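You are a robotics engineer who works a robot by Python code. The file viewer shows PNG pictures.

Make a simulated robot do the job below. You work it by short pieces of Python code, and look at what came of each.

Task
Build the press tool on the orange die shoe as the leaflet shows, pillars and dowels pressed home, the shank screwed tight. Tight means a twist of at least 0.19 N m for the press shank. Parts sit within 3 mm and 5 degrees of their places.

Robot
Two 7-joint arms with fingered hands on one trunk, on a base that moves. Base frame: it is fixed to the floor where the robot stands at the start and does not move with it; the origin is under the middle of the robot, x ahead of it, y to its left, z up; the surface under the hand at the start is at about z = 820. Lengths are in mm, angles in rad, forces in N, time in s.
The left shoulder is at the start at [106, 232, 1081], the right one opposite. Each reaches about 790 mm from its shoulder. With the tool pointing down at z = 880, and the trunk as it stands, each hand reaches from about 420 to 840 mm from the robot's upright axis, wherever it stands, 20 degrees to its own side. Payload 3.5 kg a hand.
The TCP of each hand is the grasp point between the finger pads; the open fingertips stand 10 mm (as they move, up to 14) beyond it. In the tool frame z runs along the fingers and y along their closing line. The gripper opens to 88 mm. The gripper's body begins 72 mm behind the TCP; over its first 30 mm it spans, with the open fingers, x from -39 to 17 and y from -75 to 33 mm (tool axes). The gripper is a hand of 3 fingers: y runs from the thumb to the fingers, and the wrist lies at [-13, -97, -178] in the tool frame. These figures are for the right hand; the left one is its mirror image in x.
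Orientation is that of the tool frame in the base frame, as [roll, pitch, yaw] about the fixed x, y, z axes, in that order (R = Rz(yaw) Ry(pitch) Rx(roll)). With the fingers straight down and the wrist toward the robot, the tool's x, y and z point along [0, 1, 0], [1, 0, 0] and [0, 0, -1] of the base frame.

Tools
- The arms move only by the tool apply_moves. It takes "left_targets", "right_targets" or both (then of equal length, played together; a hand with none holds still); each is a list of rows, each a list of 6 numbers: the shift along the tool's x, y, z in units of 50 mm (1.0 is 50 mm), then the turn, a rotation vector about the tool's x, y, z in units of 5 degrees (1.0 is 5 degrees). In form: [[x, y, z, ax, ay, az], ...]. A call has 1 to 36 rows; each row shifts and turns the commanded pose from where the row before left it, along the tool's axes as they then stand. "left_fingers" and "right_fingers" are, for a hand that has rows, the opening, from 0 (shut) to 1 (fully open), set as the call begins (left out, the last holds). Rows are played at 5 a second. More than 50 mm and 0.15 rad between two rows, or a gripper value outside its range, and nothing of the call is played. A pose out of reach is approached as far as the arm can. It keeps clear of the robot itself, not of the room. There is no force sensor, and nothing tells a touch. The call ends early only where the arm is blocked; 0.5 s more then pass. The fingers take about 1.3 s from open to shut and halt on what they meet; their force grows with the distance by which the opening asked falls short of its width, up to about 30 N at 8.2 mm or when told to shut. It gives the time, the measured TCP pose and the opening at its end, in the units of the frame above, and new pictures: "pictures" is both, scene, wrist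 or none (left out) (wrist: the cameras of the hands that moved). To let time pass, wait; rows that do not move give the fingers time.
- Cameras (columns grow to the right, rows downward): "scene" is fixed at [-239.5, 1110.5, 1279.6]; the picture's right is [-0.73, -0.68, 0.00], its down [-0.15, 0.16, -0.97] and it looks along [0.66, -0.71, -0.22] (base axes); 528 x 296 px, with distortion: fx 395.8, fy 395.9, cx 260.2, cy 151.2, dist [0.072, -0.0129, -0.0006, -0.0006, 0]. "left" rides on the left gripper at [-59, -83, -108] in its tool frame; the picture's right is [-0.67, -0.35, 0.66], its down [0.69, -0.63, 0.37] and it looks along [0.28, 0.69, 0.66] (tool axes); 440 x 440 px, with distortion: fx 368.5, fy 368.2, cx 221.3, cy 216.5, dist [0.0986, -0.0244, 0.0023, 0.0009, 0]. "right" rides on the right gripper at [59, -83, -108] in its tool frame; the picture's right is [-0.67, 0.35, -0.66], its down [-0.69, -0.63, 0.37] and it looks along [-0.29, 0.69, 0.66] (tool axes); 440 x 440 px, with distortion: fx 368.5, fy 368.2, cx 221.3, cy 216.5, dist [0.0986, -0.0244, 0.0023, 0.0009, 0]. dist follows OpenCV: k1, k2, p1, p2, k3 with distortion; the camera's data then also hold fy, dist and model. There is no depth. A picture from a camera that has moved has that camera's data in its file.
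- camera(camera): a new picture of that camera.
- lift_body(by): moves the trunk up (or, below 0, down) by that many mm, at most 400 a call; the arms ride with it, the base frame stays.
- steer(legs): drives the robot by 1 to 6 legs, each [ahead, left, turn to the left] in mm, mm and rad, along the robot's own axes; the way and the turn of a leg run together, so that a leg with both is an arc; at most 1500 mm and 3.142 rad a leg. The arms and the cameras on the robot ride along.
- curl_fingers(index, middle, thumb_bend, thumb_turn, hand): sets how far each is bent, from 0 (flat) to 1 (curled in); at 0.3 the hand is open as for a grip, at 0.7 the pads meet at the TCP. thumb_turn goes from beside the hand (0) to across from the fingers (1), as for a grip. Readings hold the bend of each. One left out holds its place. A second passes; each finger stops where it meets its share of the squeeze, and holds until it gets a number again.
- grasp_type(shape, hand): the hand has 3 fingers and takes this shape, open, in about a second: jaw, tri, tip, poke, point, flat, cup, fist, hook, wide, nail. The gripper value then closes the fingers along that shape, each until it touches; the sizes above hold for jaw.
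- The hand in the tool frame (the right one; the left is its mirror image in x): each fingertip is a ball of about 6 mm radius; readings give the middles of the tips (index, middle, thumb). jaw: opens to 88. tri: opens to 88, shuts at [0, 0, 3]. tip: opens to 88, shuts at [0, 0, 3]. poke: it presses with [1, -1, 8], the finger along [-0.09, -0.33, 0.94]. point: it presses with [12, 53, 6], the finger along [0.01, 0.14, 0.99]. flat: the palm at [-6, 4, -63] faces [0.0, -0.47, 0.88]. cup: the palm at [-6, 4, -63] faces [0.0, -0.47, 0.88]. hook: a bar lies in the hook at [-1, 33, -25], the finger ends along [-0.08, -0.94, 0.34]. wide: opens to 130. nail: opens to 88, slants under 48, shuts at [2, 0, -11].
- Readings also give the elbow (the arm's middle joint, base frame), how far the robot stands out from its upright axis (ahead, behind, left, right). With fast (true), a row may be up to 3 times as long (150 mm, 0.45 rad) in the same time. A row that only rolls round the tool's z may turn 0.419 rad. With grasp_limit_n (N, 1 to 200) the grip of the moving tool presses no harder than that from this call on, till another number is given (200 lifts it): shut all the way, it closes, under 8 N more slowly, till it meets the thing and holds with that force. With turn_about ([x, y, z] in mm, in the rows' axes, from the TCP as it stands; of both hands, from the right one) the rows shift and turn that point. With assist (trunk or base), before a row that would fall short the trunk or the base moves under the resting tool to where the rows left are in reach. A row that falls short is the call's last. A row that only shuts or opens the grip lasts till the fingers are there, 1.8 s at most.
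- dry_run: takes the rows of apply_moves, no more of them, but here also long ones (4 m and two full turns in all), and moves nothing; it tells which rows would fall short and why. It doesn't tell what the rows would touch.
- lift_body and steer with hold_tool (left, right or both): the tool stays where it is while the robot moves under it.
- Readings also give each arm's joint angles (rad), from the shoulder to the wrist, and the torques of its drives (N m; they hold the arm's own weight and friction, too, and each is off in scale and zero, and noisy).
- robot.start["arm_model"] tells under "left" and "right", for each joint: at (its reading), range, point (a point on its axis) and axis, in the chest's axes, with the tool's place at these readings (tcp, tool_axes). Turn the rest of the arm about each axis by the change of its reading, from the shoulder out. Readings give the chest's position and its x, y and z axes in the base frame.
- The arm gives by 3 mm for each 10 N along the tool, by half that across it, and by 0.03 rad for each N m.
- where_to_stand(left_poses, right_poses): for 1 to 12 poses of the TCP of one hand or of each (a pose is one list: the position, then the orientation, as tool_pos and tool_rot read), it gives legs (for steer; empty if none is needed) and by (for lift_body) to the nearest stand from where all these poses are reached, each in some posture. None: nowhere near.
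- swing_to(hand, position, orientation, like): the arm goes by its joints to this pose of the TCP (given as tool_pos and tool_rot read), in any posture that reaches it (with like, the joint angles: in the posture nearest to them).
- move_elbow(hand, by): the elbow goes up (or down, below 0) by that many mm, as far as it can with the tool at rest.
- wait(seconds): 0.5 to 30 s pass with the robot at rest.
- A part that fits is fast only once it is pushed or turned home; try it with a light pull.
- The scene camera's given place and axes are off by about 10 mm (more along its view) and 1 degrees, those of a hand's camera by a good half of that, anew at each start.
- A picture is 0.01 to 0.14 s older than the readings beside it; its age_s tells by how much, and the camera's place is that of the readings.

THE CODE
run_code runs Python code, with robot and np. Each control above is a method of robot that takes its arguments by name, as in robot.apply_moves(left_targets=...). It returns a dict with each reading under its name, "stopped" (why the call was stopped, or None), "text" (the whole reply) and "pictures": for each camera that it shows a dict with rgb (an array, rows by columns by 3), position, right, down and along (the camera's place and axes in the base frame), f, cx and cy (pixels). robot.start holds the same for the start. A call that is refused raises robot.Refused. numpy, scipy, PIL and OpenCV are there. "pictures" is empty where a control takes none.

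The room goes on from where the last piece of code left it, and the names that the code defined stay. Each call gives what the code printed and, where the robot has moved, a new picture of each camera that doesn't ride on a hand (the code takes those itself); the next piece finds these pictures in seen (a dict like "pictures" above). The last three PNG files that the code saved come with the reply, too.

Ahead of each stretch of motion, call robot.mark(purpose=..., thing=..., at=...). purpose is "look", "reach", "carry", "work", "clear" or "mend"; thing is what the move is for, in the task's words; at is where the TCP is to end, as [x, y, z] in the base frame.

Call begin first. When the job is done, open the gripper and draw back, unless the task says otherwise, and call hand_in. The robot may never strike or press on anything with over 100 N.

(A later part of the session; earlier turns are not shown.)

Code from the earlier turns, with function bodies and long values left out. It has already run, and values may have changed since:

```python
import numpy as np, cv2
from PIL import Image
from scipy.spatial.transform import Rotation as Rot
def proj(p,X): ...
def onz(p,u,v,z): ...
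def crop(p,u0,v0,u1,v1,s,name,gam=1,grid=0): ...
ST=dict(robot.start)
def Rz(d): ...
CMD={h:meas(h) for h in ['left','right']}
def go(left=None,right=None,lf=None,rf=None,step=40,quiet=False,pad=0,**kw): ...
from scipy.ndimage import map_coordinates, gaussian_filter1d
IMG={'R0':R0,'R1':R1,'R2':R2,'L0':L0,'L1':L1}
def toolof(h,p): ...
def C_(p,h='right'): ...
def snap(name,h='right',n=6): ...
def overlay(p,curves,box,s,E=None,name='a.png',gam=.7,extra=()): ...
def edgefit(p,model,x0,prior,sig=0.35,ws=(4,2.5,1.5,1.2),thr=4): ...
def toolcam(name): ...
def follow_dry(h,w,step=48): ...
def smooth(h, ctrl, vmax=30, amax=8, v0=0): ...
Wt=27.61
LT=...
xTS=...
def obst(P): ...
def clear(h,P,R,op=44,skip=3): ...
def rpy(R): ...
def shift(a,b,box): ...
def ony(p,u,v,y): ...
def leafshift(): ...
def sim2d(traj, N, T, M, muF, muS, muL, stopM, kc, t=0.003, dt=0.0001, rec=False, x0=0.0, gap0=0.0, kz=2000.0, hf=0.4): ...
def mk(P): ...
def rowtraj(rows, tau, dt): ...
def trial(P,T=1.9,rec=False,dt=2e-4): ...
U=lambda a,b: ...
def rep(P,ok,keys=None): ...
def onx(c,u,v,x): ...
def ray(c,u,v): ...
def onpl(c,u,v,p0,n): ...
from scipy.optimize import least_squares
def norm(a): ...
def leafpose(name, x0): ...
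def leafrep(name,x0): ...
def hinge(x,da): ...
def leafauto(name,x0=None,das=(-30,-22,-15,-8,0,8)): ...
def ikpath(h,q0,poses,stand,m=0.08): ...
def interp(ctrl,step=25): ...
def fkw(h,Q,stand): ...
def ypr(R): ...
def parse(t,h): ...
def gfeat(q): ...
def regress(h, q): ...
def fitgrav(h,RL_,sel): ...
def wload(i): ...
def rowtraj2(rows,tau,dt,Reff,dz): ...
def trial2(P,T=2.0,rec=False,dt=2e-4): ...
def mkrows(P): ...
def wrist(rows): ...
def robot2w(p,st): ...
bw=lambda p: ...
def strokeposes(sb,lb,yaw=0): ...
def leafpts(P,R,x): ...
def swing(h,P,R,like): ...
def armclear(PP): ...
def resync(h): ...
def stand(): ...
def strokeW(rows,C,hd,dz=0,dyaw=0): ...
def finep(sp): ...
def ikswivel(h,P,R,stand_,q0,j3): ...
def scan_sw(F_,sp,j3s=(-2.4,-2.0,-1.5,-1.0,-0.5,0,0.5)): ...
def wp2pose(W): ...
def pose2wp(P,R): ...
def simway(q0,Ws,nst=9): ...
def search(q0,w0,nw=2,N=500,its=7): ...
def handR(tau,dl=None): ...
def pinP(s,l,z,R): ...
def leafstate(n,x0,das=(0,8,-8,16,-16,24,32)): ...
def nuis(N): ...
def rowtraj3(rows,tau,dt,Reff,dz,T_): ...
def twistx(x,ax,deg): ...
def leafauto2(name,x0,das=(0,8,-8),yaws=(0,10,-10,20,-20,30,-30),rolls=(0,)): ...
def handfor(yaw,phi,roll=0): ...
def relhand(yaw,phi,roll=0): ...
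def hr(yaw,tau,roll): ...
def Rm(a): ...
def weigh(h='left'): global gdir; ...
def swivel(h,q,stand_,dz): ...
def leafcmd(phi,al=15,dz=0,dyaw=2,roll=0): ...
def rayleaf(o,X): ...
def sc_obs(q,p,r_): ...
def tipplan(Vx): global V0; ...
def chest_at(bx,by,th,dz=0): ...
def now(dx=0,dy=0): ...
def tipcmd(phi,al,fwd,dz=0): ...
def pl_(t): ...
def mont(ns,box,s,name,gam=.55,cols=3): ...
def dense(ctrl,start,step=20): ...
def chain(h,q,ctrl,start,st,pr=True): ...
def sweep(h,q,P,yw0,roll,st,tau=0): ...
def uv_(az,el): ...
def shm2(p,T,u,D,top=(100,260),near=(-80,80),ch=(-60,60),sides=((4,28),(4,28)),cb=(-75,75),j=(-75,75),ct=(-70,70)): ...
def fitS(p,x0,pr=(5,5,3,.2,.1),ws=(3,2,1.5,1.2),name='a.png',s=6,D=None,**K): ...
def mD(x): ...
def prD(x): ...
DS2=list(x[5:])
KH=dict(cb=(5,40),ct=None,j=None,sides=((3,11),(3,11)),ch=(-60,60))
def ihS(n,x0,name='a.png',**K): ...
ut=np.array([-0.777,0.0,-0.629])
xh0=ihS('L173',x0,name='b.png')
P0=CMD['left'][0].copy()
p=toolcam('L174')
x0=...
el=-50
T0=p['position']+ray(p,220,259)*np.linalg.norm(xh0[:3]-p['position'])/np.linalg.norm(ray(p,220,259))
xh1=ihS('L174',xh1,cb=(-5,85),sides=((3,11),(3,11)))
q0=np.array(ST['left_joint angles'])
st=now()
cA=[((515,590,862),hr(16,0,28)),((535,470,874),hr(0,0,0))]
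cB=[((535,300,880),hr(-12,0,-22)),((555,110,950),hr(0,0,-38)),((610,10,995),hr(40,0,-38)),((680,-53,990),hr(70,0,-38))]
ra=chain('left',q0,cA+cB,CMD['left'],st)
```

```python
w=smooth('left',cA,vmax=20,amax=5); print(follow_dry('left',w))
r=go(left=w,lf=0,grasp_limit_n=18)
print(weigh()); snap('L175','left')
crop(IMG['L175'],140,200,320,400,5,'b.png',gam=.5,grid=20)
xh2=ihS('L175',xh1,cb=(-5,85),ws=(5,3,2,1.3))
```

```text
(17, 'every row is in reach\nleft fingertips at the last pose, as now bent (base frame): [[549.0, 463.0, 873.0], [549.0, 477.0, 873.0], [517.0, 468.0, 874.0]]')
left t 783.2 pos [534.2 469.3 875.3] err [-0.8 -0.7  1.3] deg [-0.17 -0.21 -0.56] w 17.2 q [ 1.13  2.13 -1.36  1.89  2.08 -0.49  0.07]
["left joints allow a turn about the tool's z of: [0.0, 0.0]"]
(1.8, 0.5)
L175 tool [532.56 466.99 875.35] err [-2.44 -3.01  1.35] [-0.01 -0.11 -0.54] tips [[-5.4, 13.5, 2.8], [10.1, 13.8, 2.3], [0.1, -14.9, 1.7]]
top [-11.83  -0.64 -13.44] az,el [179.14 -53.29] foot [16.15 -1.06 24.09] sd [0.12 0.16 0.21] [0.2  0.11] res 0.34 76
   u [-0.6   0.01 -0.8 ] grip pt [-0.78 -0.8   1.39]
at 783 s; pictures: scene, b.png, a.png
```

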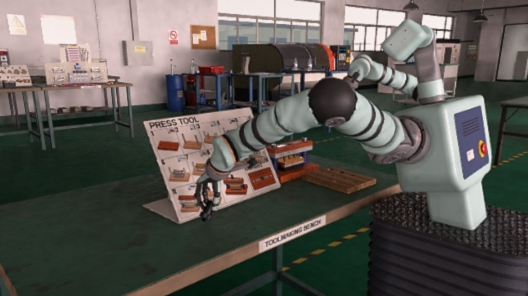

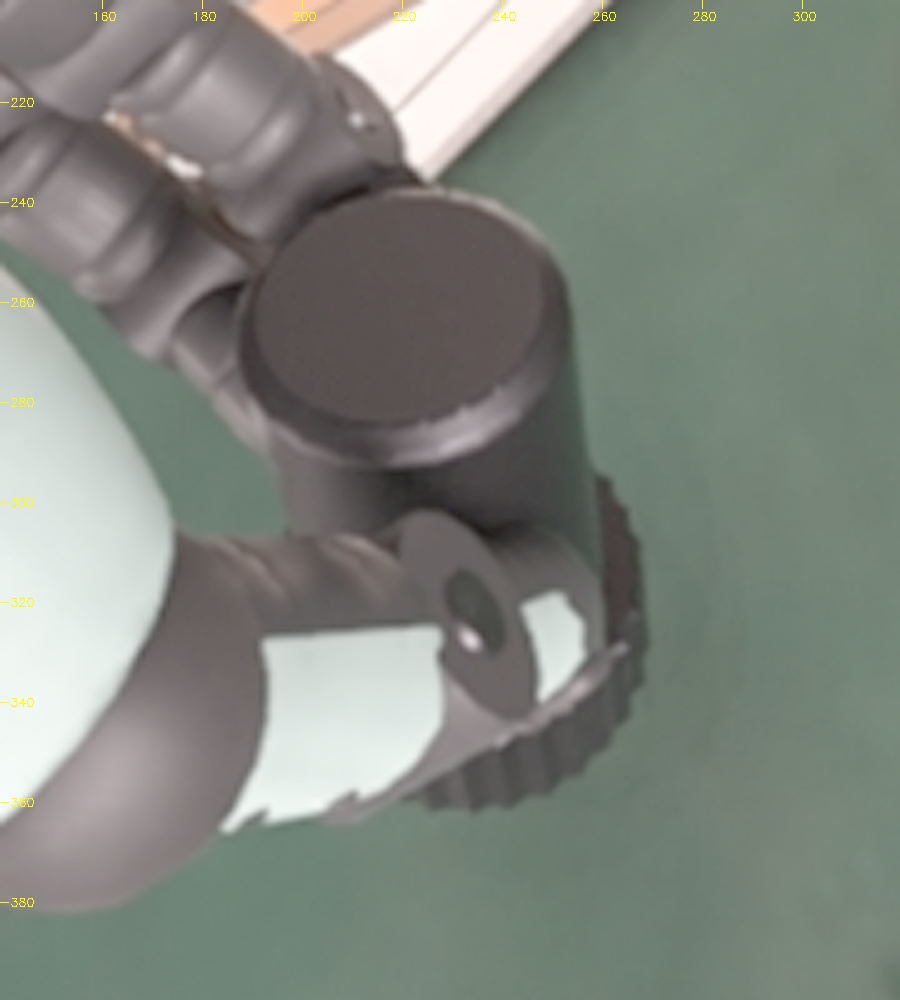

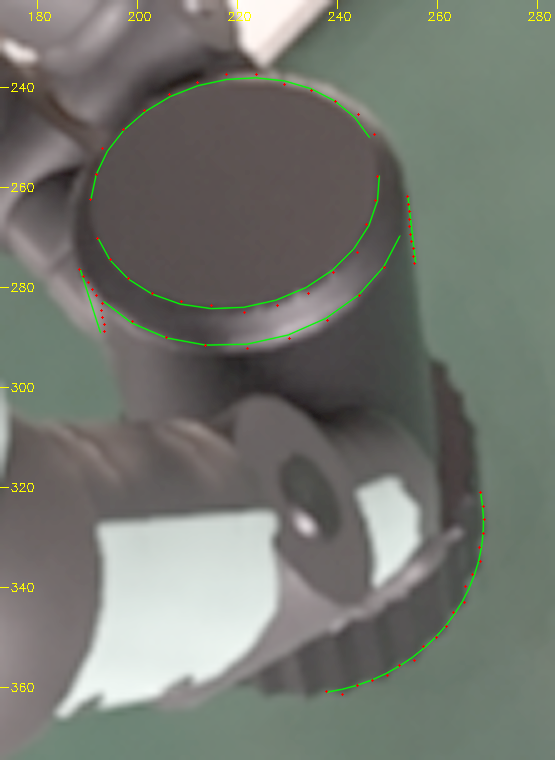

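```python
q0=np.array(ST['left_joint angles']); st=now()
for yw in (30,45,60):
    print('---',yw)
    cB=[((535,300,884),hr(-10,0,-22)),((550,150,930),hr(-6,0,-37)),((590,20,1000),hr(6,0,-37)),((650,-40,1000),hr(yw*0.6,0,-37)),((680,-53,988),hr(yw,0,-37))]
    ra=chain('left',q0,cB,CMD['left'],st)
    q=ra[-1][0]
    for y2 in range(yw,-41,-15):
        o=ikpath('left',q,[((680,-53,966),hr(y2,0,-37))],st)[0]; q=o[0]; print('   ',y2,q.round(2),round(o[1],1),o[2][3].round())
```

```text
--- 30
[535 300 884] [-10.   0. -22.] q [ 1.22  2.03 -1.33  2.11  2.34 -0.5   0.1 ] e 0.0 elb [ 201.  459. 1166.]
[550 150 930] [ -6.   0. -37.] q [ 1.28  1.82 -1.13  2.31  1.71 -0.49  1.14] e 0.0 elb [ 258.  461. 1137.]
[ 590   20 1000] [  6.   0. -37.] q [ 1.63  1.32 -1.08  2.29  1.43 -1.19  2.2 ] e 0.0 elb [ 391.  399. 1119.]
[ 650  -40 1000] [ 18.   0. -37.] q [ 1.77  1.   -1.19  2.05  1.36 -1.46  2.53] e 0.0 elb [ 456.  321. 1117.]
[680 -53 988] [ 30.   0. -37.] q [ 1.82  0.86 -1.27  1.92  1.35 -1.63  2.78] e 0.0 elb [ 475.  281. 1118.]
    30 [ 1.78  0.85 -1.29  1.93  1.29 -1.62  2.8 ] 0.0 [ 477.  281. 1105.]
    15 [ 1.7   0.93 -1.22  1.91  1.25 -1.31  2.39] 0.0 [ 466.  308. 1093.]
    0 [ 1.66  0.98 -1.19  1.84  1.37 -1.03  1.91] 0.0 [ 458.  323. 1088.]
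    -15 [ 1.64  0.97 -1.17  1.7   1.68 -0.89  1.35] 0.0 [ 458.  324. 1083.]
    -30 [ 1.6   0.91 -1.09  1.52  2.07 -0.98  0.82] 0.0 [ 466.  311. 1068.]
--- 45
[535 300 884] [-10.   0. -22.] q [ 1.22  2.03 -1.33  2.11  2.34 -0.5   0.1 ] e 0.0 elb [ 201.  459. 1166.]
[550 150 930] [ -6.   0. -37.] q [ 1.28  1.82 -1.13  2.31  1.71 -0.49  1.14] e 0.0 elb [ 258.  461. 1137.]
[ 590   20 1000] [  6.   0. -37.] q [ 1.63  1.32 -1.08  2.29  1.43 -1.19  2.2 ] e 0.0 elb [ 391.  399. 1119.]
[ 650  -40 1000] [ 27.   0. -37.] q [ 1.83  0.95 -1.24  2.05  1.4  -1.64  2.78] e 0.0 elb [ 463.  304. 1127.]
[680 -53 988] [ 45.   0. -37.] q [ 1.31  0.28 -0.53  1.85  1.23 -2.65  2.92] e 0.0 elb [468. 171. 935.]
    45 [ 1.27  0.31 -0.58  1.86  1.17 -2.55  2.89] 0.0 [464. 181. 927.]
    30 [ 1.27  0.47 -0.6   1.91  1.15 -2.15  2.53] 0.0 [466. 228. 941.]
    15 [ 1.24  0.56 -0.56  1.89  1.19 -1.85  2.15] 0.0 [460. 255. 943.]
    0 [ 1.22  0.6  -0.5   1.82  1.33 -1.64  1.76] 0.0 [456. 269. 944.]
    -15 [ 1.23  0.6  -0.45  1.69  1.54 -1.54  1.37] 0.0 [457. 270. 948.]
    -30 [ 1.28  0.57 -0.43  1.5   1.79 -1.57  1.02] 0.0 [465. 259. 958.]
--- 60
[535 300 884] [-10.   0. -22.] q [ 1.22  2.03 -1.33  2.11  2.34 -0.5   0.1 ] e 0.0 elb [ 201.  459. 1166.]
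[550 150 930] [ -6.   0. -37.] q [ 1.28  1.82 -1.13  2.31  1.71 -0.49  1.14] e 0.0 elb [ 258.  461. 1137.]
[ 590   20 1000] [  6.   0. -37.] q [ 1.63  1.32 -1.08  2.29  1.43 -1.19  2.2 ] e 0.0 elb [ 391.  399. 1119.]
[ 650  -40 1000] [ 36.   0. -37.] q [ 1.35  0.5  -0.61  2.02  1.44 -2.52  2.92] e 0.0 elb [475. 229. 966.]
[680 -53 988] [ 60.   0. -37.] q [ 1.22 -0.14 -0.29  1.73  0.68 -2.78  2.77] e 5.9 elb [423.  66. 898.]
    60 [ 1.17 -0.1  -0.35  1.74  0.68 -2.73  2.79] 0.0 [420.  79. 887.]
    45 [ 1.16  0.08 -0.39  1.85  0.86 -2.55  2.6 ] 0.0 [435. 129. 887.]
    30 [ 1.16  0.26 -0.41  1.9   1.01 -2.28  2.36] 0.0 [446. 181. 896.]
    15 [ 1.16  0.38 -0.39  1.89  1.13 -2.    2.05] 0.0 [448. 217. 905.]
    0 [ 1.15  0.43 -0.34  1.81  1.29 -1.82  1.7 ] 0.0 [449. 233. 911.]
    -15 [ 1.18  0.45 -0.29  1.68  1.49 -1.73  1.36] 0.0 [453. 237. 920.]
    -30 [ 1.23  0.44 -0.27  1.5   1.72 -1.75  1.05] 0.0 [462. 230. 934.]
at 783 s; pictures: none, as the robot has not moved
```

```python
def upR(u,yaw):
    R0=hr(0,0,-np.degrees(np.arctan2(-u[0],-u[2]))); v=R0@u; ax=np.cross(v,[0,0,1.]); return Rz(yaw)@Rot.from_rotvec(ax).as_matrix()@R0
uh=uv_(*xh2[3:]); tip=xh2[:3]-uh*(DS2[4]+9.3); print('tip in tool',tip)
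Rf=upR(uh,30); Pf=np.array([680.5,-53.3,936.6+12])-Rf@tip-np.array([-3,-3,1.5]); print(Pf,ypr(Rf))
cB=[((535,300,884),hr(-10,0,-22)),((550,150,930),hr(-6,0,-37)),((590,20,998),hr(6,0,-37)),((650,-38,999),hr(19,0,-37)),(Pf,Rf)]
w=smooth('left',cB,vmax=26,amax=5); print(follow_dry('left',w)); print([clear('left',a[0],a[1],24,0)[0] for a in w])
from numpy import array
print('tip clearance',[round(min(v[0] for v in obst((a[0]+a[1]@tip)[None]).values())) for a in w])
```

```text
tip in tool [21.71 -1.14 31.55]
[683.46 -48.64 985.38] [ 30.    -0.52 -36.7 ]
(29, 'every row is in reach\nleft fingertips at the last pose, as now bent (base frame): [[693.0, -51.0, 990.0], [687.0, -40.0, 980.0], [664.0, -61.0, 987.0]]')
[44, 44, 44, 44, 45, 46, 48, 49, 52, 55, 59, 60, 61, 62, 63, 65, 69, 72, 68, 64, 59, 50, 39, 35, 35, 31, 27, 23, 22]
tip clearance [22, 21, 21, 21, 21, 22, 23, 24, 26, 30, 36, 43, 51, 60, 70, 80, 83, 86, 89, 80, 70, 56, 36, 17, 10, 6, 2, -1, -3]
at 783 s; pictures: scene
```

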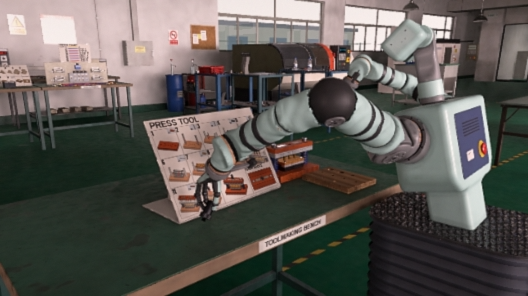

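```python
r=go(left=w)
print(weigh()); pl=snap('L176','left'); pr=snap('R255','right')
Image.fromarray(cv2.resize(pl['rgb'],None,fx=2,fy=2,interpolation=cv2.INTER_CUBIC)).save('b.png')
Image.fromarray(cv2.resize(pr['rgb'],None,fx=2,fy=2,interpolation=cv2.INTER_CUBIC)).save('c.png')
xh3=ihS('L176',xh2,cb=(-5,85),ws=(5,3,2,1.3))
```

```text
left t 789.9 pos [677.9 -52.9 987.2] err [-5.56 -4.26  1.82] deg [-0.17  0.25 -0.5 ] w 17.2 q [ 1.85  0.89 -1.29  1.96  1.36 -1.62  2.8 ]
["left joints allow a turn about the tool's z of: [6.283, -0.175]"]
(2.3, 0.3)
L176 tool [678.03 -53.98 987.48] err [-5.43 -5.33  2.1 ] [-0.2   0.17 -0.52] tips [[-4.3, 14.8, 3.0], [10.2, 12.8, 3.4], [0.0, -17.5, 2.0]]
R255 tool [ 596.6  -244.82 1039.31] err [-5.38 -0.24 -0.69] [ 0.09 -0.06 -0.19] tips [[4.8, 28.3, 3.0], [-9.1, 28.5, 3.3], [-0.6, -29.4, 1.7]]
top [-10.22  -1.17 -14.52] az,el [179.25 -56.93] foot [15.33 -1.5  24.71] sd [0.13 0.17 0.23] [0.22 0.11] res 0.27 69
   u [-0.55  0.01 -0.84] grip pt [-0.12 -1.3   0.98]
at 790 s; pictures: scene, b.png, c.png, a.png
```

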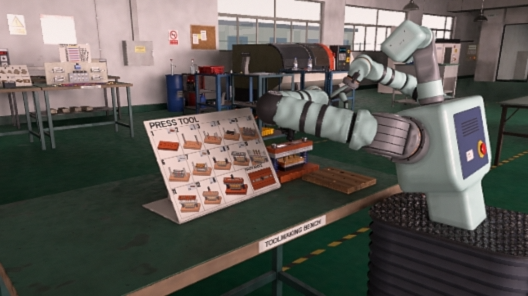

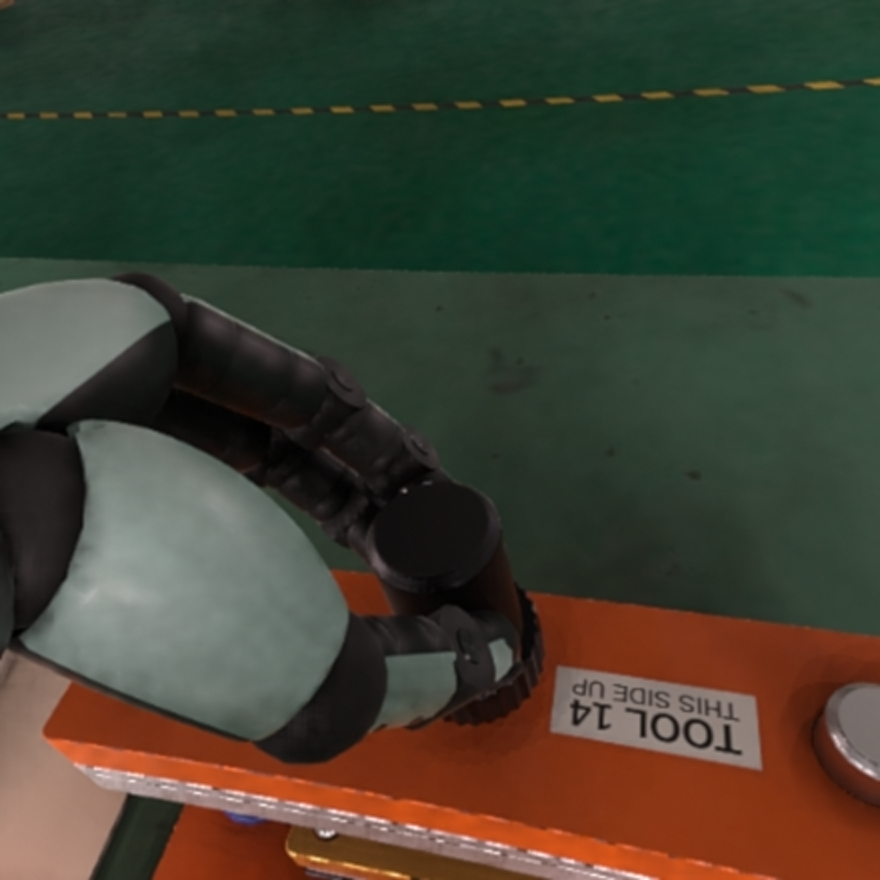

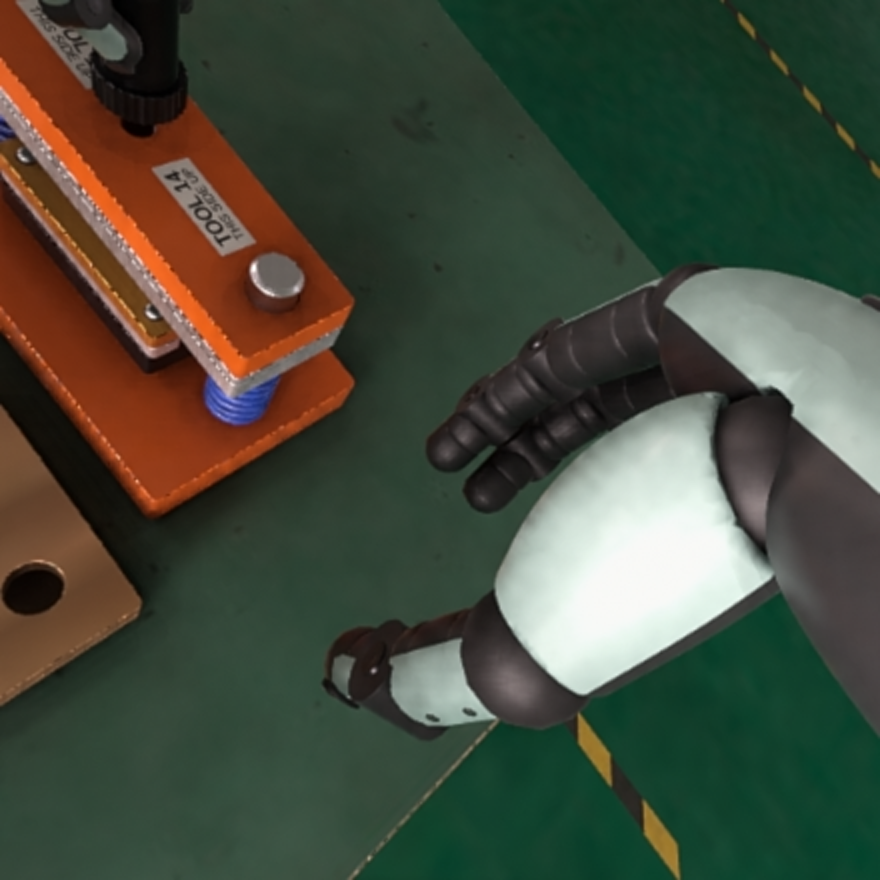

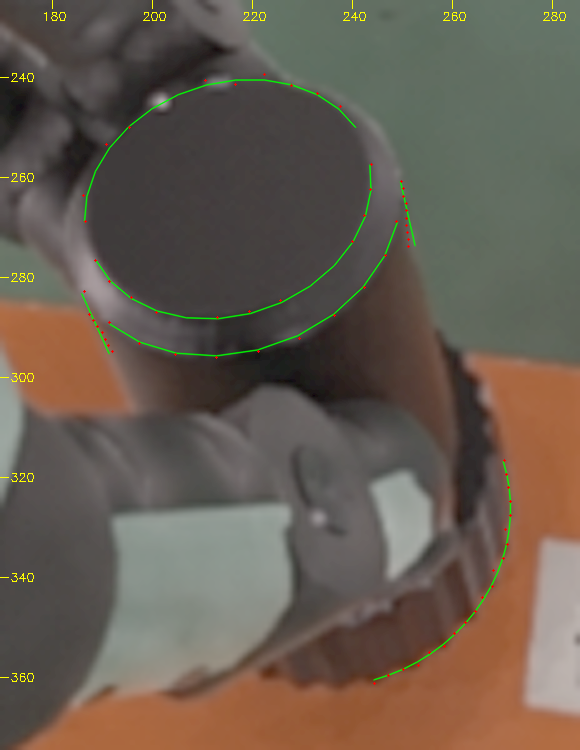

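```python
print(LT,Wt,xTS)
p254=C_(IMG['R254'],'right'); p255=C_(IMG['R255'],'right'); p176=C_(IMG['L176'],'left')
crop(p255,0,0,190,200,5,'a.png',gam=.6,grid=20)
crop(p254,90,45,270,285,4,'b.png',gam=.6,grid=20)
crop(p176,240,290,440,440,5,'c.png',gam=.6,grid=20)
```

```text
[((27.61, 95, 0), (27.61, 20, 0)), ((-27.61, 75, 0), (-27.61, 15, 0)), ((-28.11, 70, -15.6), (-28.11, 10, -15.6)), ((-28.11, -30, -15.6), (-28.11, -70, -15.6)), ((-27.61, -25, 0), (-27.61, -70, 0)), ((20, -104.8, 0), (-20, -104.8, 0))] 27.61 [682.3  -53.95 936.95  -3.97   0.    -0.01   6.2   10.21]
at 790 s; pictures: a.png, b.png, c.png
```

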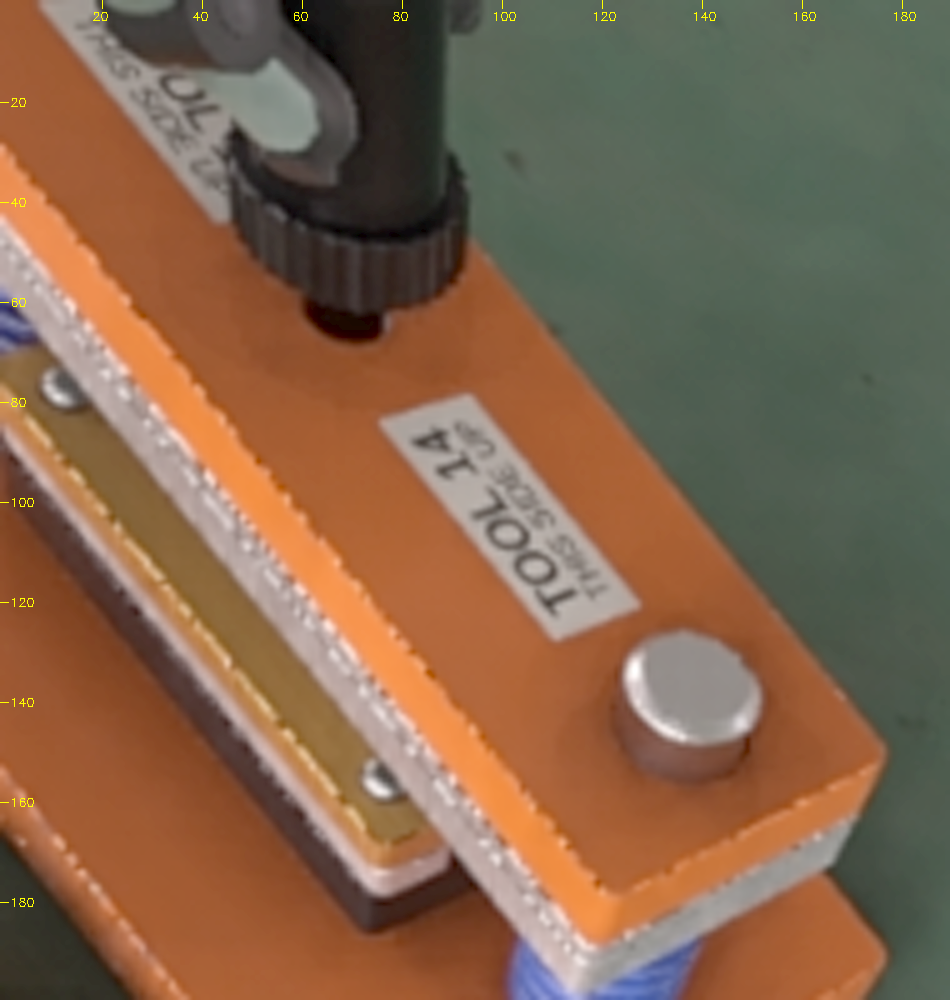

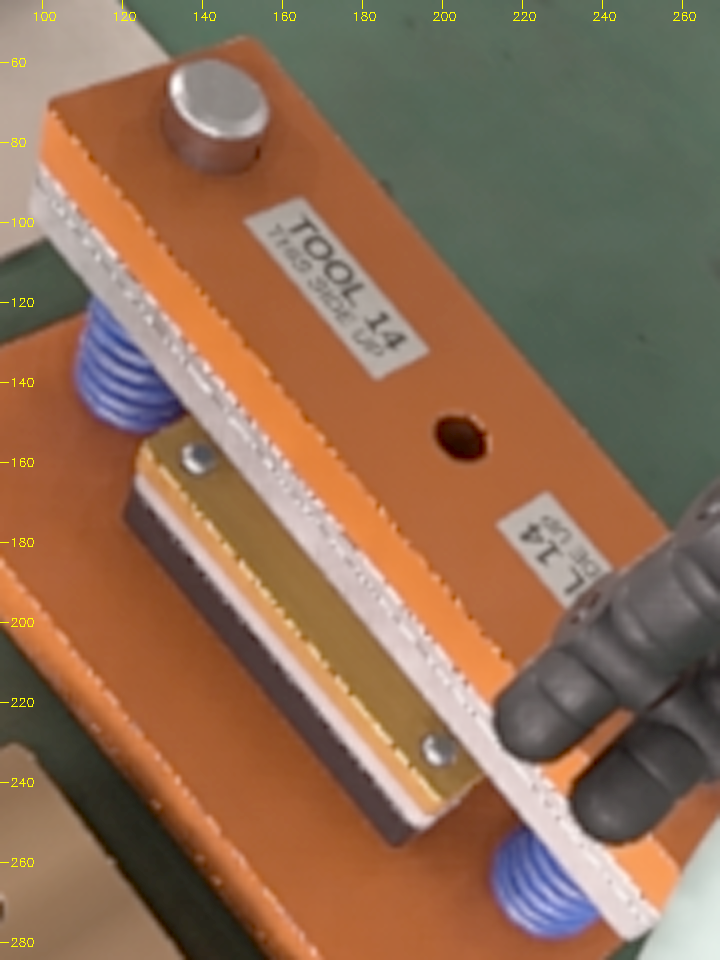

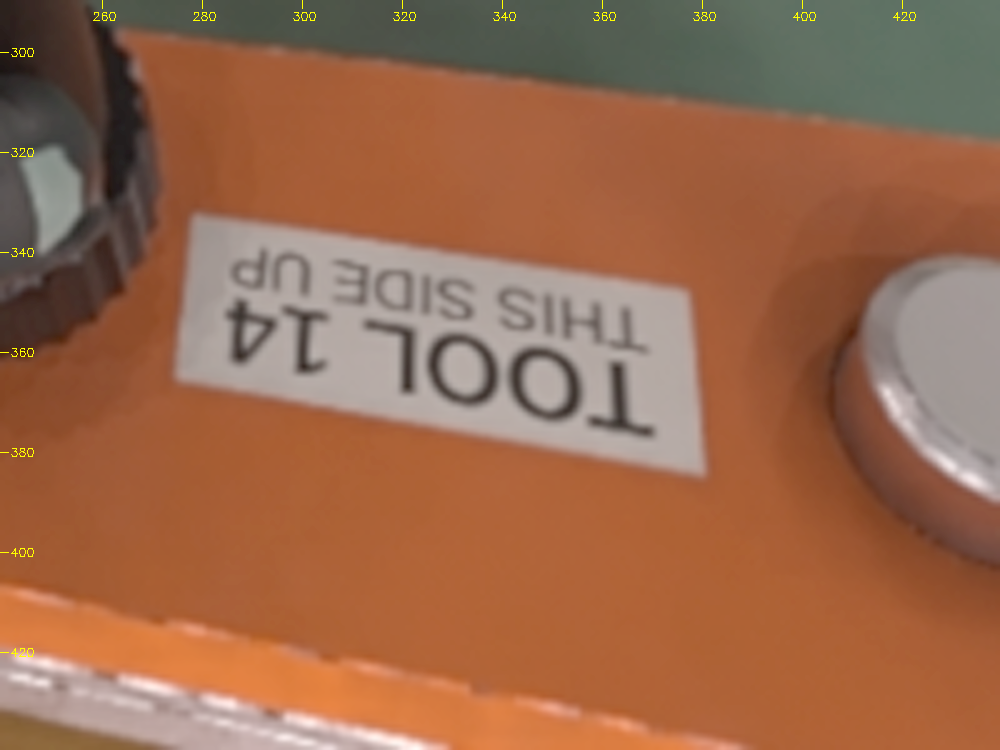

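```python
def px(u0,v0,s,a,b): return (u0+a/s-.5,v0+b/s-.5)
Z=936.7
print('R254'); 
for a,b in [(244,218),(303,197),(430,350),(378,380),(497,523),(548,492),(461,438)]: print(onz(p254,*px(90,45,4,a,b),Z).round(1))
print('R255')
for a,b in [(379,418),(471,393),(641,604),(557,641)]: print(onz(p255,*px(0,0,5,a,b),Z).round(1))
print('L176')
for a,b in [(174,379),(191,212),(690,290),(707,478)]: print(onz(p176,*px(240,290,5,a,b),Z).round(1))
```

```text
R254
[678.7  12.  936.7]
[694.7  10.3 936.7]
[691.6 -33.4 936.7]
[675.5 -32.9 936.7]
[672.8 -72.3 936.7]
[688.6 -73.6 936.7]
[681.3 -53.1 936.7]
R255
[673.  -70.4 936.7]
[688.9 -71.9 936.7]
[ 685.6 -115.8  936.7]
[ 669.5 -115.2  936.7]
L176
[672.3 -73.  936.7]
[688.6 -73.9 936.7]
[ 685.8 -118.6  936.7]
[ 669.3 -117.5  936.7]
at 790 s; pictures: none, as the robot has not moved
```

```python
def ln(a,b,n=8): return np.linspace(np.array(a,float),np.array(b,float),n)
def lab(sg,a1,a2,w,part=1.0,ends=(1,1)):
    e=a1+(a2-a1)*part; o=[ln((w,sg*(a1+1.5),0),(w,sg*(e-1.5),0),10),ln((-w,sg*(a1+1.5),0),(-w,sg*(e-1.5),0),10)]
    if ends[0]: o.append(ln((w-1.5,sg*a1,0),(-w+1.5,sg*a1,0),8))
    if ends[1] and part==1: o.append(ln((w-1.5,sg*a2,0),(-w+1.5,sg*a2,0),8))
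    return o
def circ(c,r,a0=0,a1=340,n=18): t=np.radians(np.linspace(a0,a1,n)); return np.c_[c[0]+r*np.cos(t),c[1]+r*np.sin(t),np.full(n,c[2])]
def toW(x,L): 
    R_=Rz(x[3])@Rot.from_euler('xy',x[4:6],degrees=True).as_matrix(); return [x[:3]+l@R_.T for l in L]
def m254(x):
    a1,a2,w,rh,W_,Le=x[6:12]
    L=lab(1,a1,a2,w)+lab(-1,a1,a2,w,0.5)+[circ((0,0,0),rh),ln((W_,98,0),(W_,-40,0),16),ln((-W_,98,0),(-W_,-45,0),16),ln((22,Le,0),(12,Le,0),4),ln((-14,Le,0),(-24,Le,0),4)]
    return toW(x,L)
x0=np.array([681.5,-53,936.7,-3.9,0,0,19.7,64.3,8.1,6.2,27.6,104.8])
x254,sd_,E,e=edgefit(p254,m254,x0,lambda x:(x-x0)/np.array([3,3,1,1,.3,.3,1,1,1,.5,.3,.3]),ws=(2.5,1.8,1.3),thr=3); print(x254.round(2),sd_.round(2),e)
overlay(p254,m254(x254),(90,45,270,245),4,E,name='b.png',gam=.6)
a1,a2,wl,rh,W_,Le=x254[6:]
def m176(x): return toW(x,lab(-1,a1,a2,wl)+[ln((W_,-8,0),(W_,-85,0),14),ln((-W_,85,0),(-W_,-50,0),20),ln((W_,52,0),(W_,45,0),3)])
x0=np.array([681.5,-54,936.7,-3.9,0,0])
x176,sd_,E,e=edgefit(p176,m176,x0,lambda x:(x-x0)/np.array([3,3,3,1,.4,.4]),ws=(3,2,1.3),thr=3); print(x176.round(2),sd_.round(2),e)
overlay(p176,m176(x176)+toW(x176,[circ((0,0,0),rh)]),(10,270,440,440),3,E,name='c.png',gam=.6)
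P_,R_=toolof('left',IMG['L176']); uh=uv_(*xh3[3:]); uw=R_@uh; Tw=P_+R_@xh3[:3]; print('axis',uw.round(3),'top',Tw.round(2),'foot',(Tw-uw*DS2[4]).round(2),'tip',(Tw-uw*(DS2[4]+9.3)).round(2))
def m255(x): return toW(x,lab(-1,a1,a2,wl)+[ln((W_,-8,0),(W_,-100,0),14),ln((-W_,20,0),(-W_,-100,0),20),ln((24,-Le,0),(-24,-Le,0),8),circ((0,0,0),rh,150,290,8)])
x0=np.array([681.5,-51.5,936.7,-3.9,0,0])
x255,sd_,E,e=edgefit(p255,m255,x0,lambda x:(x-x0)/np.array([3,3,3,1,.4,.4]),ws=(3,2,1.3),thr=3); print(x255.round(2),sd_.round(2),e)
d_=x255[:3]-x176[:3]
overlay(p255,m255(x255),(0,0,190,200),5,E,name='a.png',gam=.6,extra=shm2(p255,Tw+d_,uw,DS2,top=None,near=None,ch=None,sides=((15,35),(15,35)),cb=(-85,85),j=(-80,80),ct=(-85,85)))
```

```text
[682.05 -52.96 936.32  -3.81   0.13  -0.23  19.93  64.3    8.15   6.07  27.77 104.66] [0.56 0.19 0.68 0.17 0.21 0.25 0.09 0.19 0.07 0.1  0.14 0.26] 0.12406975123247485
[681.39 -53.66 937.16  -3.69  -0.12  -0.08] [0.13 0.05 0.32 0.09 0.25 0.22] 0.09283529124248112
axis [-0.03  0.06  1.  ] top [ 676.69  -54.15 1005.22] foot [678.08 -56.84 958.5 ] tip [678.36 -57.38 949.22]
[681.1  -52.19 937.66  -4.08  -0.19  -0.08] [0.31 0.34 0.47 0.16 0.25 0.26] 0.12649773474636214
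at 790 s; pictures: b.png, c.png, a.png
```

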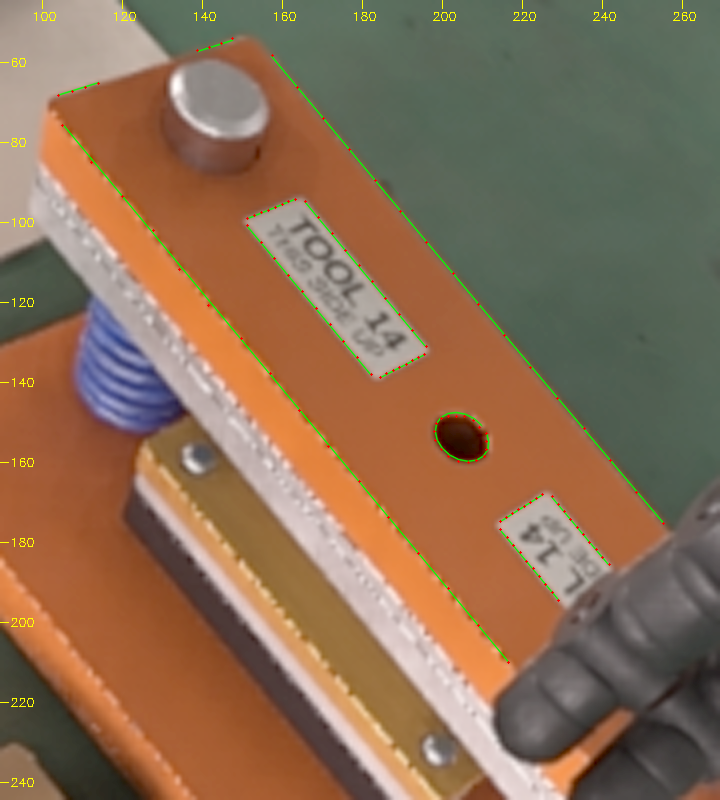

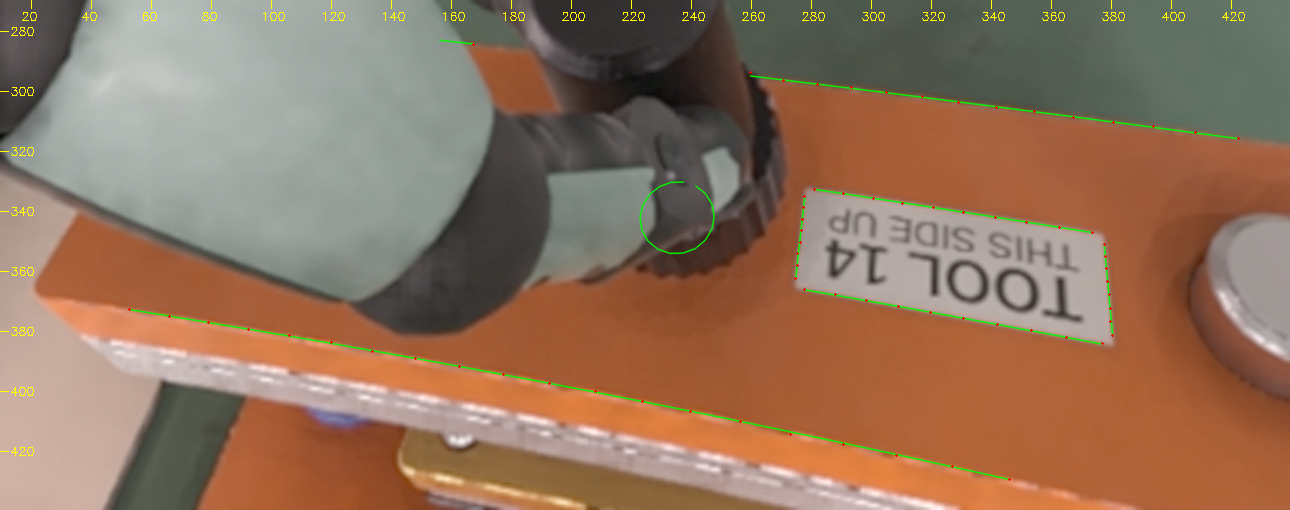

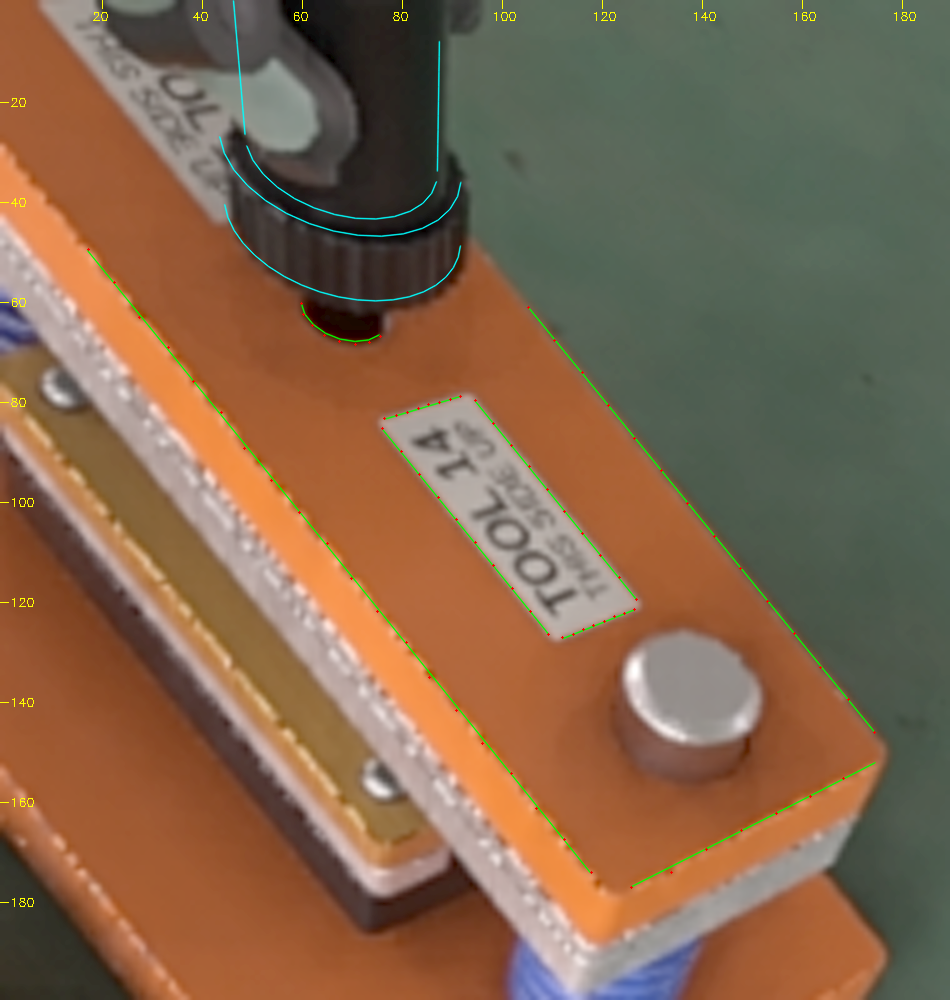

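```python
def edges1(p,cur,w,thr=2):
    im=p['rgb'].astype(float); cur=[proj(p,c) for c in cur]; U=np.vstack(cur); T=np.vstack([np.gradient(c,axis=0) for c in cur]); T/=np.linalg.norm(T,axis=1)[:,None]+1e-9; N=T[:,::-1]*[1,-1]
    ss=np.arange(-w-1,w+1.01,0.25); I=0
    for o in(-0.7,0,0.7):
        Q=U[:,None]+N[:,None]*ss[None,:,None]+o*T[:,None]
        I=I+np.stack([map_coordinates(im[...,c],[Q[...,1],Q[...,0]],order=3,mode='nearest') for c in range(3)],2)/3
    g=np.linalg.norm(np.gradient(gaussian_filter1d(I,1.2,axis=1,mode='nearest'),axis=1),axis=2)*4
    gw=g*np.exp(-0.5*(ss/(w*1.2))**2); j=gw[:,4:-4].argmax(1)+4; ii=np.arange(len(U))
    a,b,c=g[ii,j-1],g[ii,j],g[ii,j+1]; dn=a-2*b+c
    off=ss[j]+0.25*np.clip(0.5*(a-c)/np.where(abs(dn)>1e-9,dn,1),-2,2)
    ok=(b>thr)&(j>4)&(j<len(ss)-5)&(U>1).all(1)&(U<438).all(1); return U+N*off[:,None],N,ok
def multifit(items,x0,prior,ws=(3,2,1.3),sig=.35):
    x=np.array(x0,float)
    for w in ws:
        Es=[edges1(p,m(x),w) for p,m in items]; cs=max(1.5,w*.9)
        raw=lambda y:np.concatenate([((proj(p,np.vstack(m(y)))-E)*N).sum(1)[ok] for (p,m),(E,N,ok) in zip(items,Es)])
        def f(y):
            r=raw(y)/sig; return np.r_[np.sign(r)*cs*np.sqrt(np.log1p((r/cs)**2)),prior(y)]
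        s=least_squares(f,x,x_scale='jac'); x=s.x
    return x,np.sqrt(np.diag(np.linalg.pinv(s.jac.T@s.jac))),[E[ok] for E,N,ok in Es],np.median(abs(raw(x)))
def shiftcam(p,d): q=dict(p); q['position']=np.array(p['position'])-d; return q
def ut_(x): u=np.array([x[3],x[4],1.]); return u/np.linalg.norm(u)
def stereoS(pL,hL,pR,hR,x0,KL=None,KR=None,s=5):
    # x: foot (relative to the hole) and tilt
    a,b=shiftcam(pL,hL),shiftcam(pR,hR)
    KL=KL or dict(cb=(-5,85),ct=None,j=None,sides=((3,11),(3,11))); KR=KR or dict(top=None,near=None,ch=None,sides=(None,(15,33)),cb=(-85,85),j=(-20,70),ct=None)
    mL=lambda x:shm2(a,x[:3]+ut_(x)*DS2[4],ut_(x),DS2,**KL); mR=lambda x:shm2(b,x[:3]+ut_(x)*DS2[4],ut_(x),DS2,**KR)
    x0=np.array(x0,float); x,sd_,Es,e=multifit([(a,mL),(b,mR)],x0,lambda x:(x-x0)/np.array([3,3,3,.1,.1]))
    print('foot',x[:3].round(2),'tilt deg',np.degrees(x[3:]).round(2),'tip',(x[:3]-9.3*ut_(x)).round(2),'sd',sd_[:3].round(2),round(e,2))
    ims=[]
    for p,m,E in((a,mL,Es[0]),(b,mR,Es[1])):
        U=proj(p,np.vstack(m(x))).mean(0).astype(int); u0,v0=np.clip(U-70,0,300); ims.append(overlay(p,m(x),(u0,v0,u0+140,v0+140),s,E,name=None,gam=.5))
    Image.fromarray(np.hstack(ims)).save('a.png'); return x
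x0=np.r_[Tw-uw*DS2[4]-x176[:3],uw[:2]/uw[2]]
for sd in (((15,33),None),(None,(15,33))):
    print(proj(p255,np.vstack(shm2(p255,Tw+d_,uw,DS2,top=None,near=None,ch=None,sides=sd,cb=None,j=None,ct=None))).mean(0))
print(proj(p255,shm2(p255,Tw+d_,uw,DS2,top=None,near=None,ch=None,sides=(None,None),cb=None,j=(-20,70),ct=None)[0])[[0,-1]])
```

```text
[87.2  19.75]
[47.23 11.56]
[[61.83 40.89]
 [86.08 37.74]]
at 790 s; pictures: none, as the robot has not moved
```

```python
KR=dict(top=None,near=None,ch=None,sides=((15,33),None),cb=(-85,85),j=(0,70),ct=None)
xs3=stereoS(p176,x176[:3],p255,x255[:3],x0,KR=KR)
```

```text
foot [-1.97 -3.05 18.56] tilt deg [-1.32  3.92] tip [-1.76 -3.69  9.28] sd [0.08 0.05 0.11] 0.29
at 790 s; pictures: a.png
```

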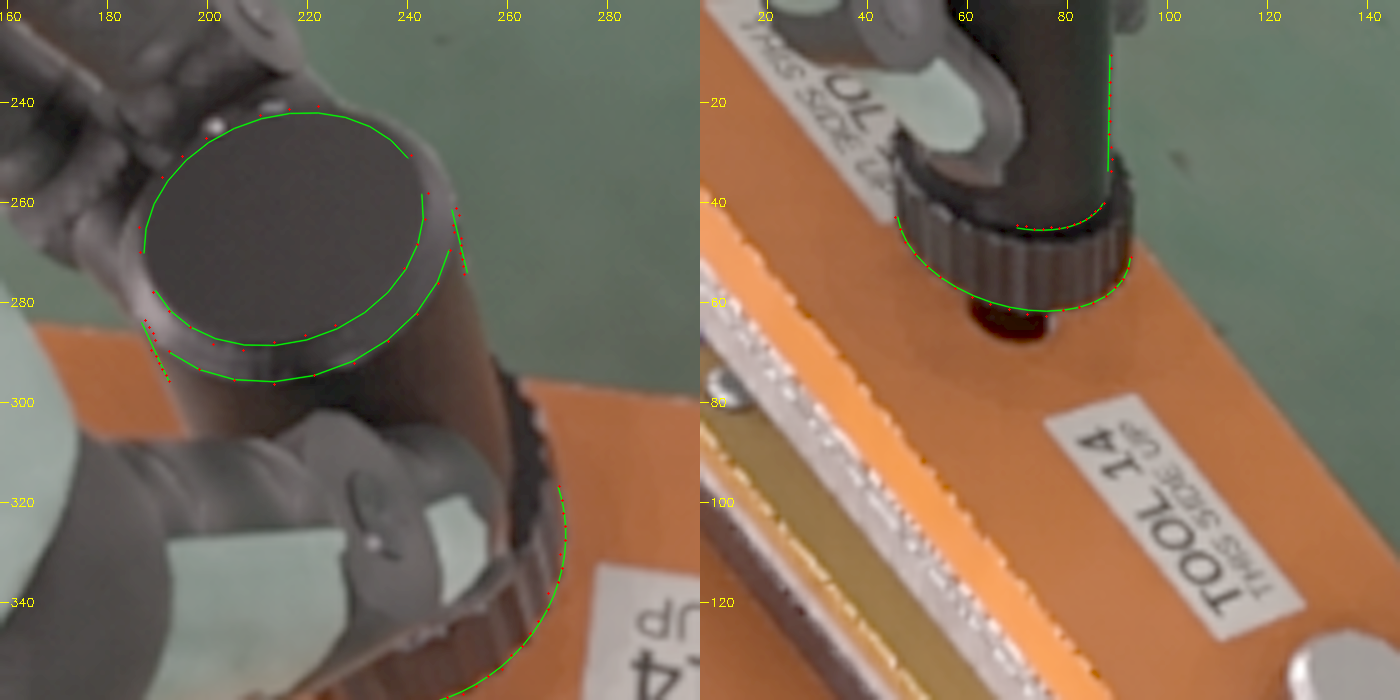

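```python
a_,b_=shiftcam(p176,x176[:3]),shiftcam(p255,x255[:3]); KL=dict(cb=(-5,85),ct=None,j=None,sides=((3,11),(3,11)))
D_=lambda x:np.array(DS2)*x[5]
mL=lambda x:shm2(a_,x[:3]+ut_(x)*D_(x)[4],ut_(x),D_(x),**KL); mR=lambda x:shm2(b_,x[:3]+ut_(x)*D_(x)[4],ut_(x),D_(x),**KR)
x0=np.r_[xs3,1.01]; x,sd_,Es,e=multifit([(a_,mL),(b_,mR)],x0,lambda x:(x-x0)/np.array([3,3,3,.1,.1,.05]),ws=(2,1.5,1.2))
print(x[:3].round(2),np.degrees(x[3:5]).round(2),x[5],D_(x).round(2),sd_.round(3),e)
DS3=list(D_(x)); xs3=x[:5].copy()
```

```text
[-1.82 -2.74 18.55] [-1.71  3.33] 1.0171168327280906 [12.39 10.52 36.08 16.   47.62] [0.08 0.07 0.1  0.   0.   0.  ] 0.20527010102160453
at 790 s; pictures: none, as the robot has not moved
```

```python
DS2=DS3; LTH=9.4
def correct(x,hole,name,zt,gain=1.0,tilt=True):
    P_,R_=toolof('left',IMG[name]); u=ut_(x); tip=hole+x[:3]-u*LTH
    dR=Rot.from_rotvec(np.cross(u,[0,0,1.])).as_matrix() if tilt else np.eye(3)
    tgt=np.r_[tip[:2]+(hole[:2]-tip[:2])*gain,hole[2]+zt]
    Pn=tgt+dR@(P_-tip); return CMD['left'][0]+Pn-P_, dR@CMD['left'][1]
Pn,Rn=correct(xs3,x176[:3],'L176',2.5); print(Pn-CMD['left'][0],ypr(Rn))
r=go(left=smooth('left',[(Pn,Rn)],vmax=8,amax=4))
def plateL(p,x0,far=(-12,-85),near=(85,-50),labs=(-1,)):
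    def m(x):
        L=[]
        for sg in labs: L+=lab(sg,a1,a2,wl)
        if far: L.append(ln((W_,far[0],0),(W_,far[1],0),14))
        if near: L.append(ln((-W_,near[0],0),(-W_,near[1],0),20))
        return toW(x,L)
    x0=np.array(x0,float); x,sd_,E,e=edgefit(p,m,x0,lambda x:(x-x0)/np.array([3,3,3,1,.3,.3]),ws=(5,3,2,1.3),thr=3); print('plate',x.round(2),round(e,2),len(E)); return x,m,E
def look2(nl,nr,xg,**kw):
    global pl,pr,xPL,xPR
    pl=snap(nl,'left'); pr=snap(nr,'right')
    xPL,m,E=plateL(pl,np.r_[xPL[:4],0,0],**kw); overlay(pl,m(xPL),(0,220,440,440),3,E,name='b.png',gam=.6)
    x0=np.r_[xPR[:4],0,0]; xPR,sd_,E,e=edgefit(pr,lambda x:m255(x)[:-1],x0,lambda x:(x-x0)/np.array([1,1,1,1,.3,.3]),ws=(3,2,1.3),thr=3); print('plate R',xPR.round(2),round(e,2))
    return stereoS(pl,xPL[:3],pr,xPR[:3],xg,KR=KR)
xPL=x176.copy(); xPR=x255.copy()
xs4=look2('L177','R256',[0,0,2.5+LTH,0,0])
```

```text
[ 2.77  0.89 -6.53] [ 29.96  -0.7  -32.97]
left t 791.0 pos [680.9 -53.3 982.8] err [-5.33 -5.55  3.96] deg [-0.11 -0.23 -0.58] w 17.2 q [ 1.87  0.87 -1.31  1.92  1.41 -1.65  2.76]
["left joints allow a turn about the tool's z of: [6.283, -0.175]"]
L177 tool [680.66 -50.78 982.07] err [-5.57 -3.02  3.23] [-0.   -0.07 -0.66] tips [[-4.3, 14.8, 3.0], [10.2, 12.8, 3.4], [0.0, -17.5, 2.0]]
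R256 tool [ 596.6  -244.83 1039.32] err [-5.38 -0.26 -0.68] [ 0.08 -0.06 -0.19] tips [[4.8, 28.3, 3.0], [-9.1, 28.5, 3.3], [-0.6, -29.4, 1.7]]
plate [680.82 -51.99 937.53  -3.79   0.09  -0.01] 0.08 69
plate R [681.   -52.29 937.89  -3.99   0.    -0.03] 0.1
foot [ 0.71  0.62 12.55] tilt deg [-0.49  0.03] tip [0.79 0.62 3.25] sd [0.08 0.06 0.11] 0.26
at 791 s; pictures: scene, b.png, a.png
```

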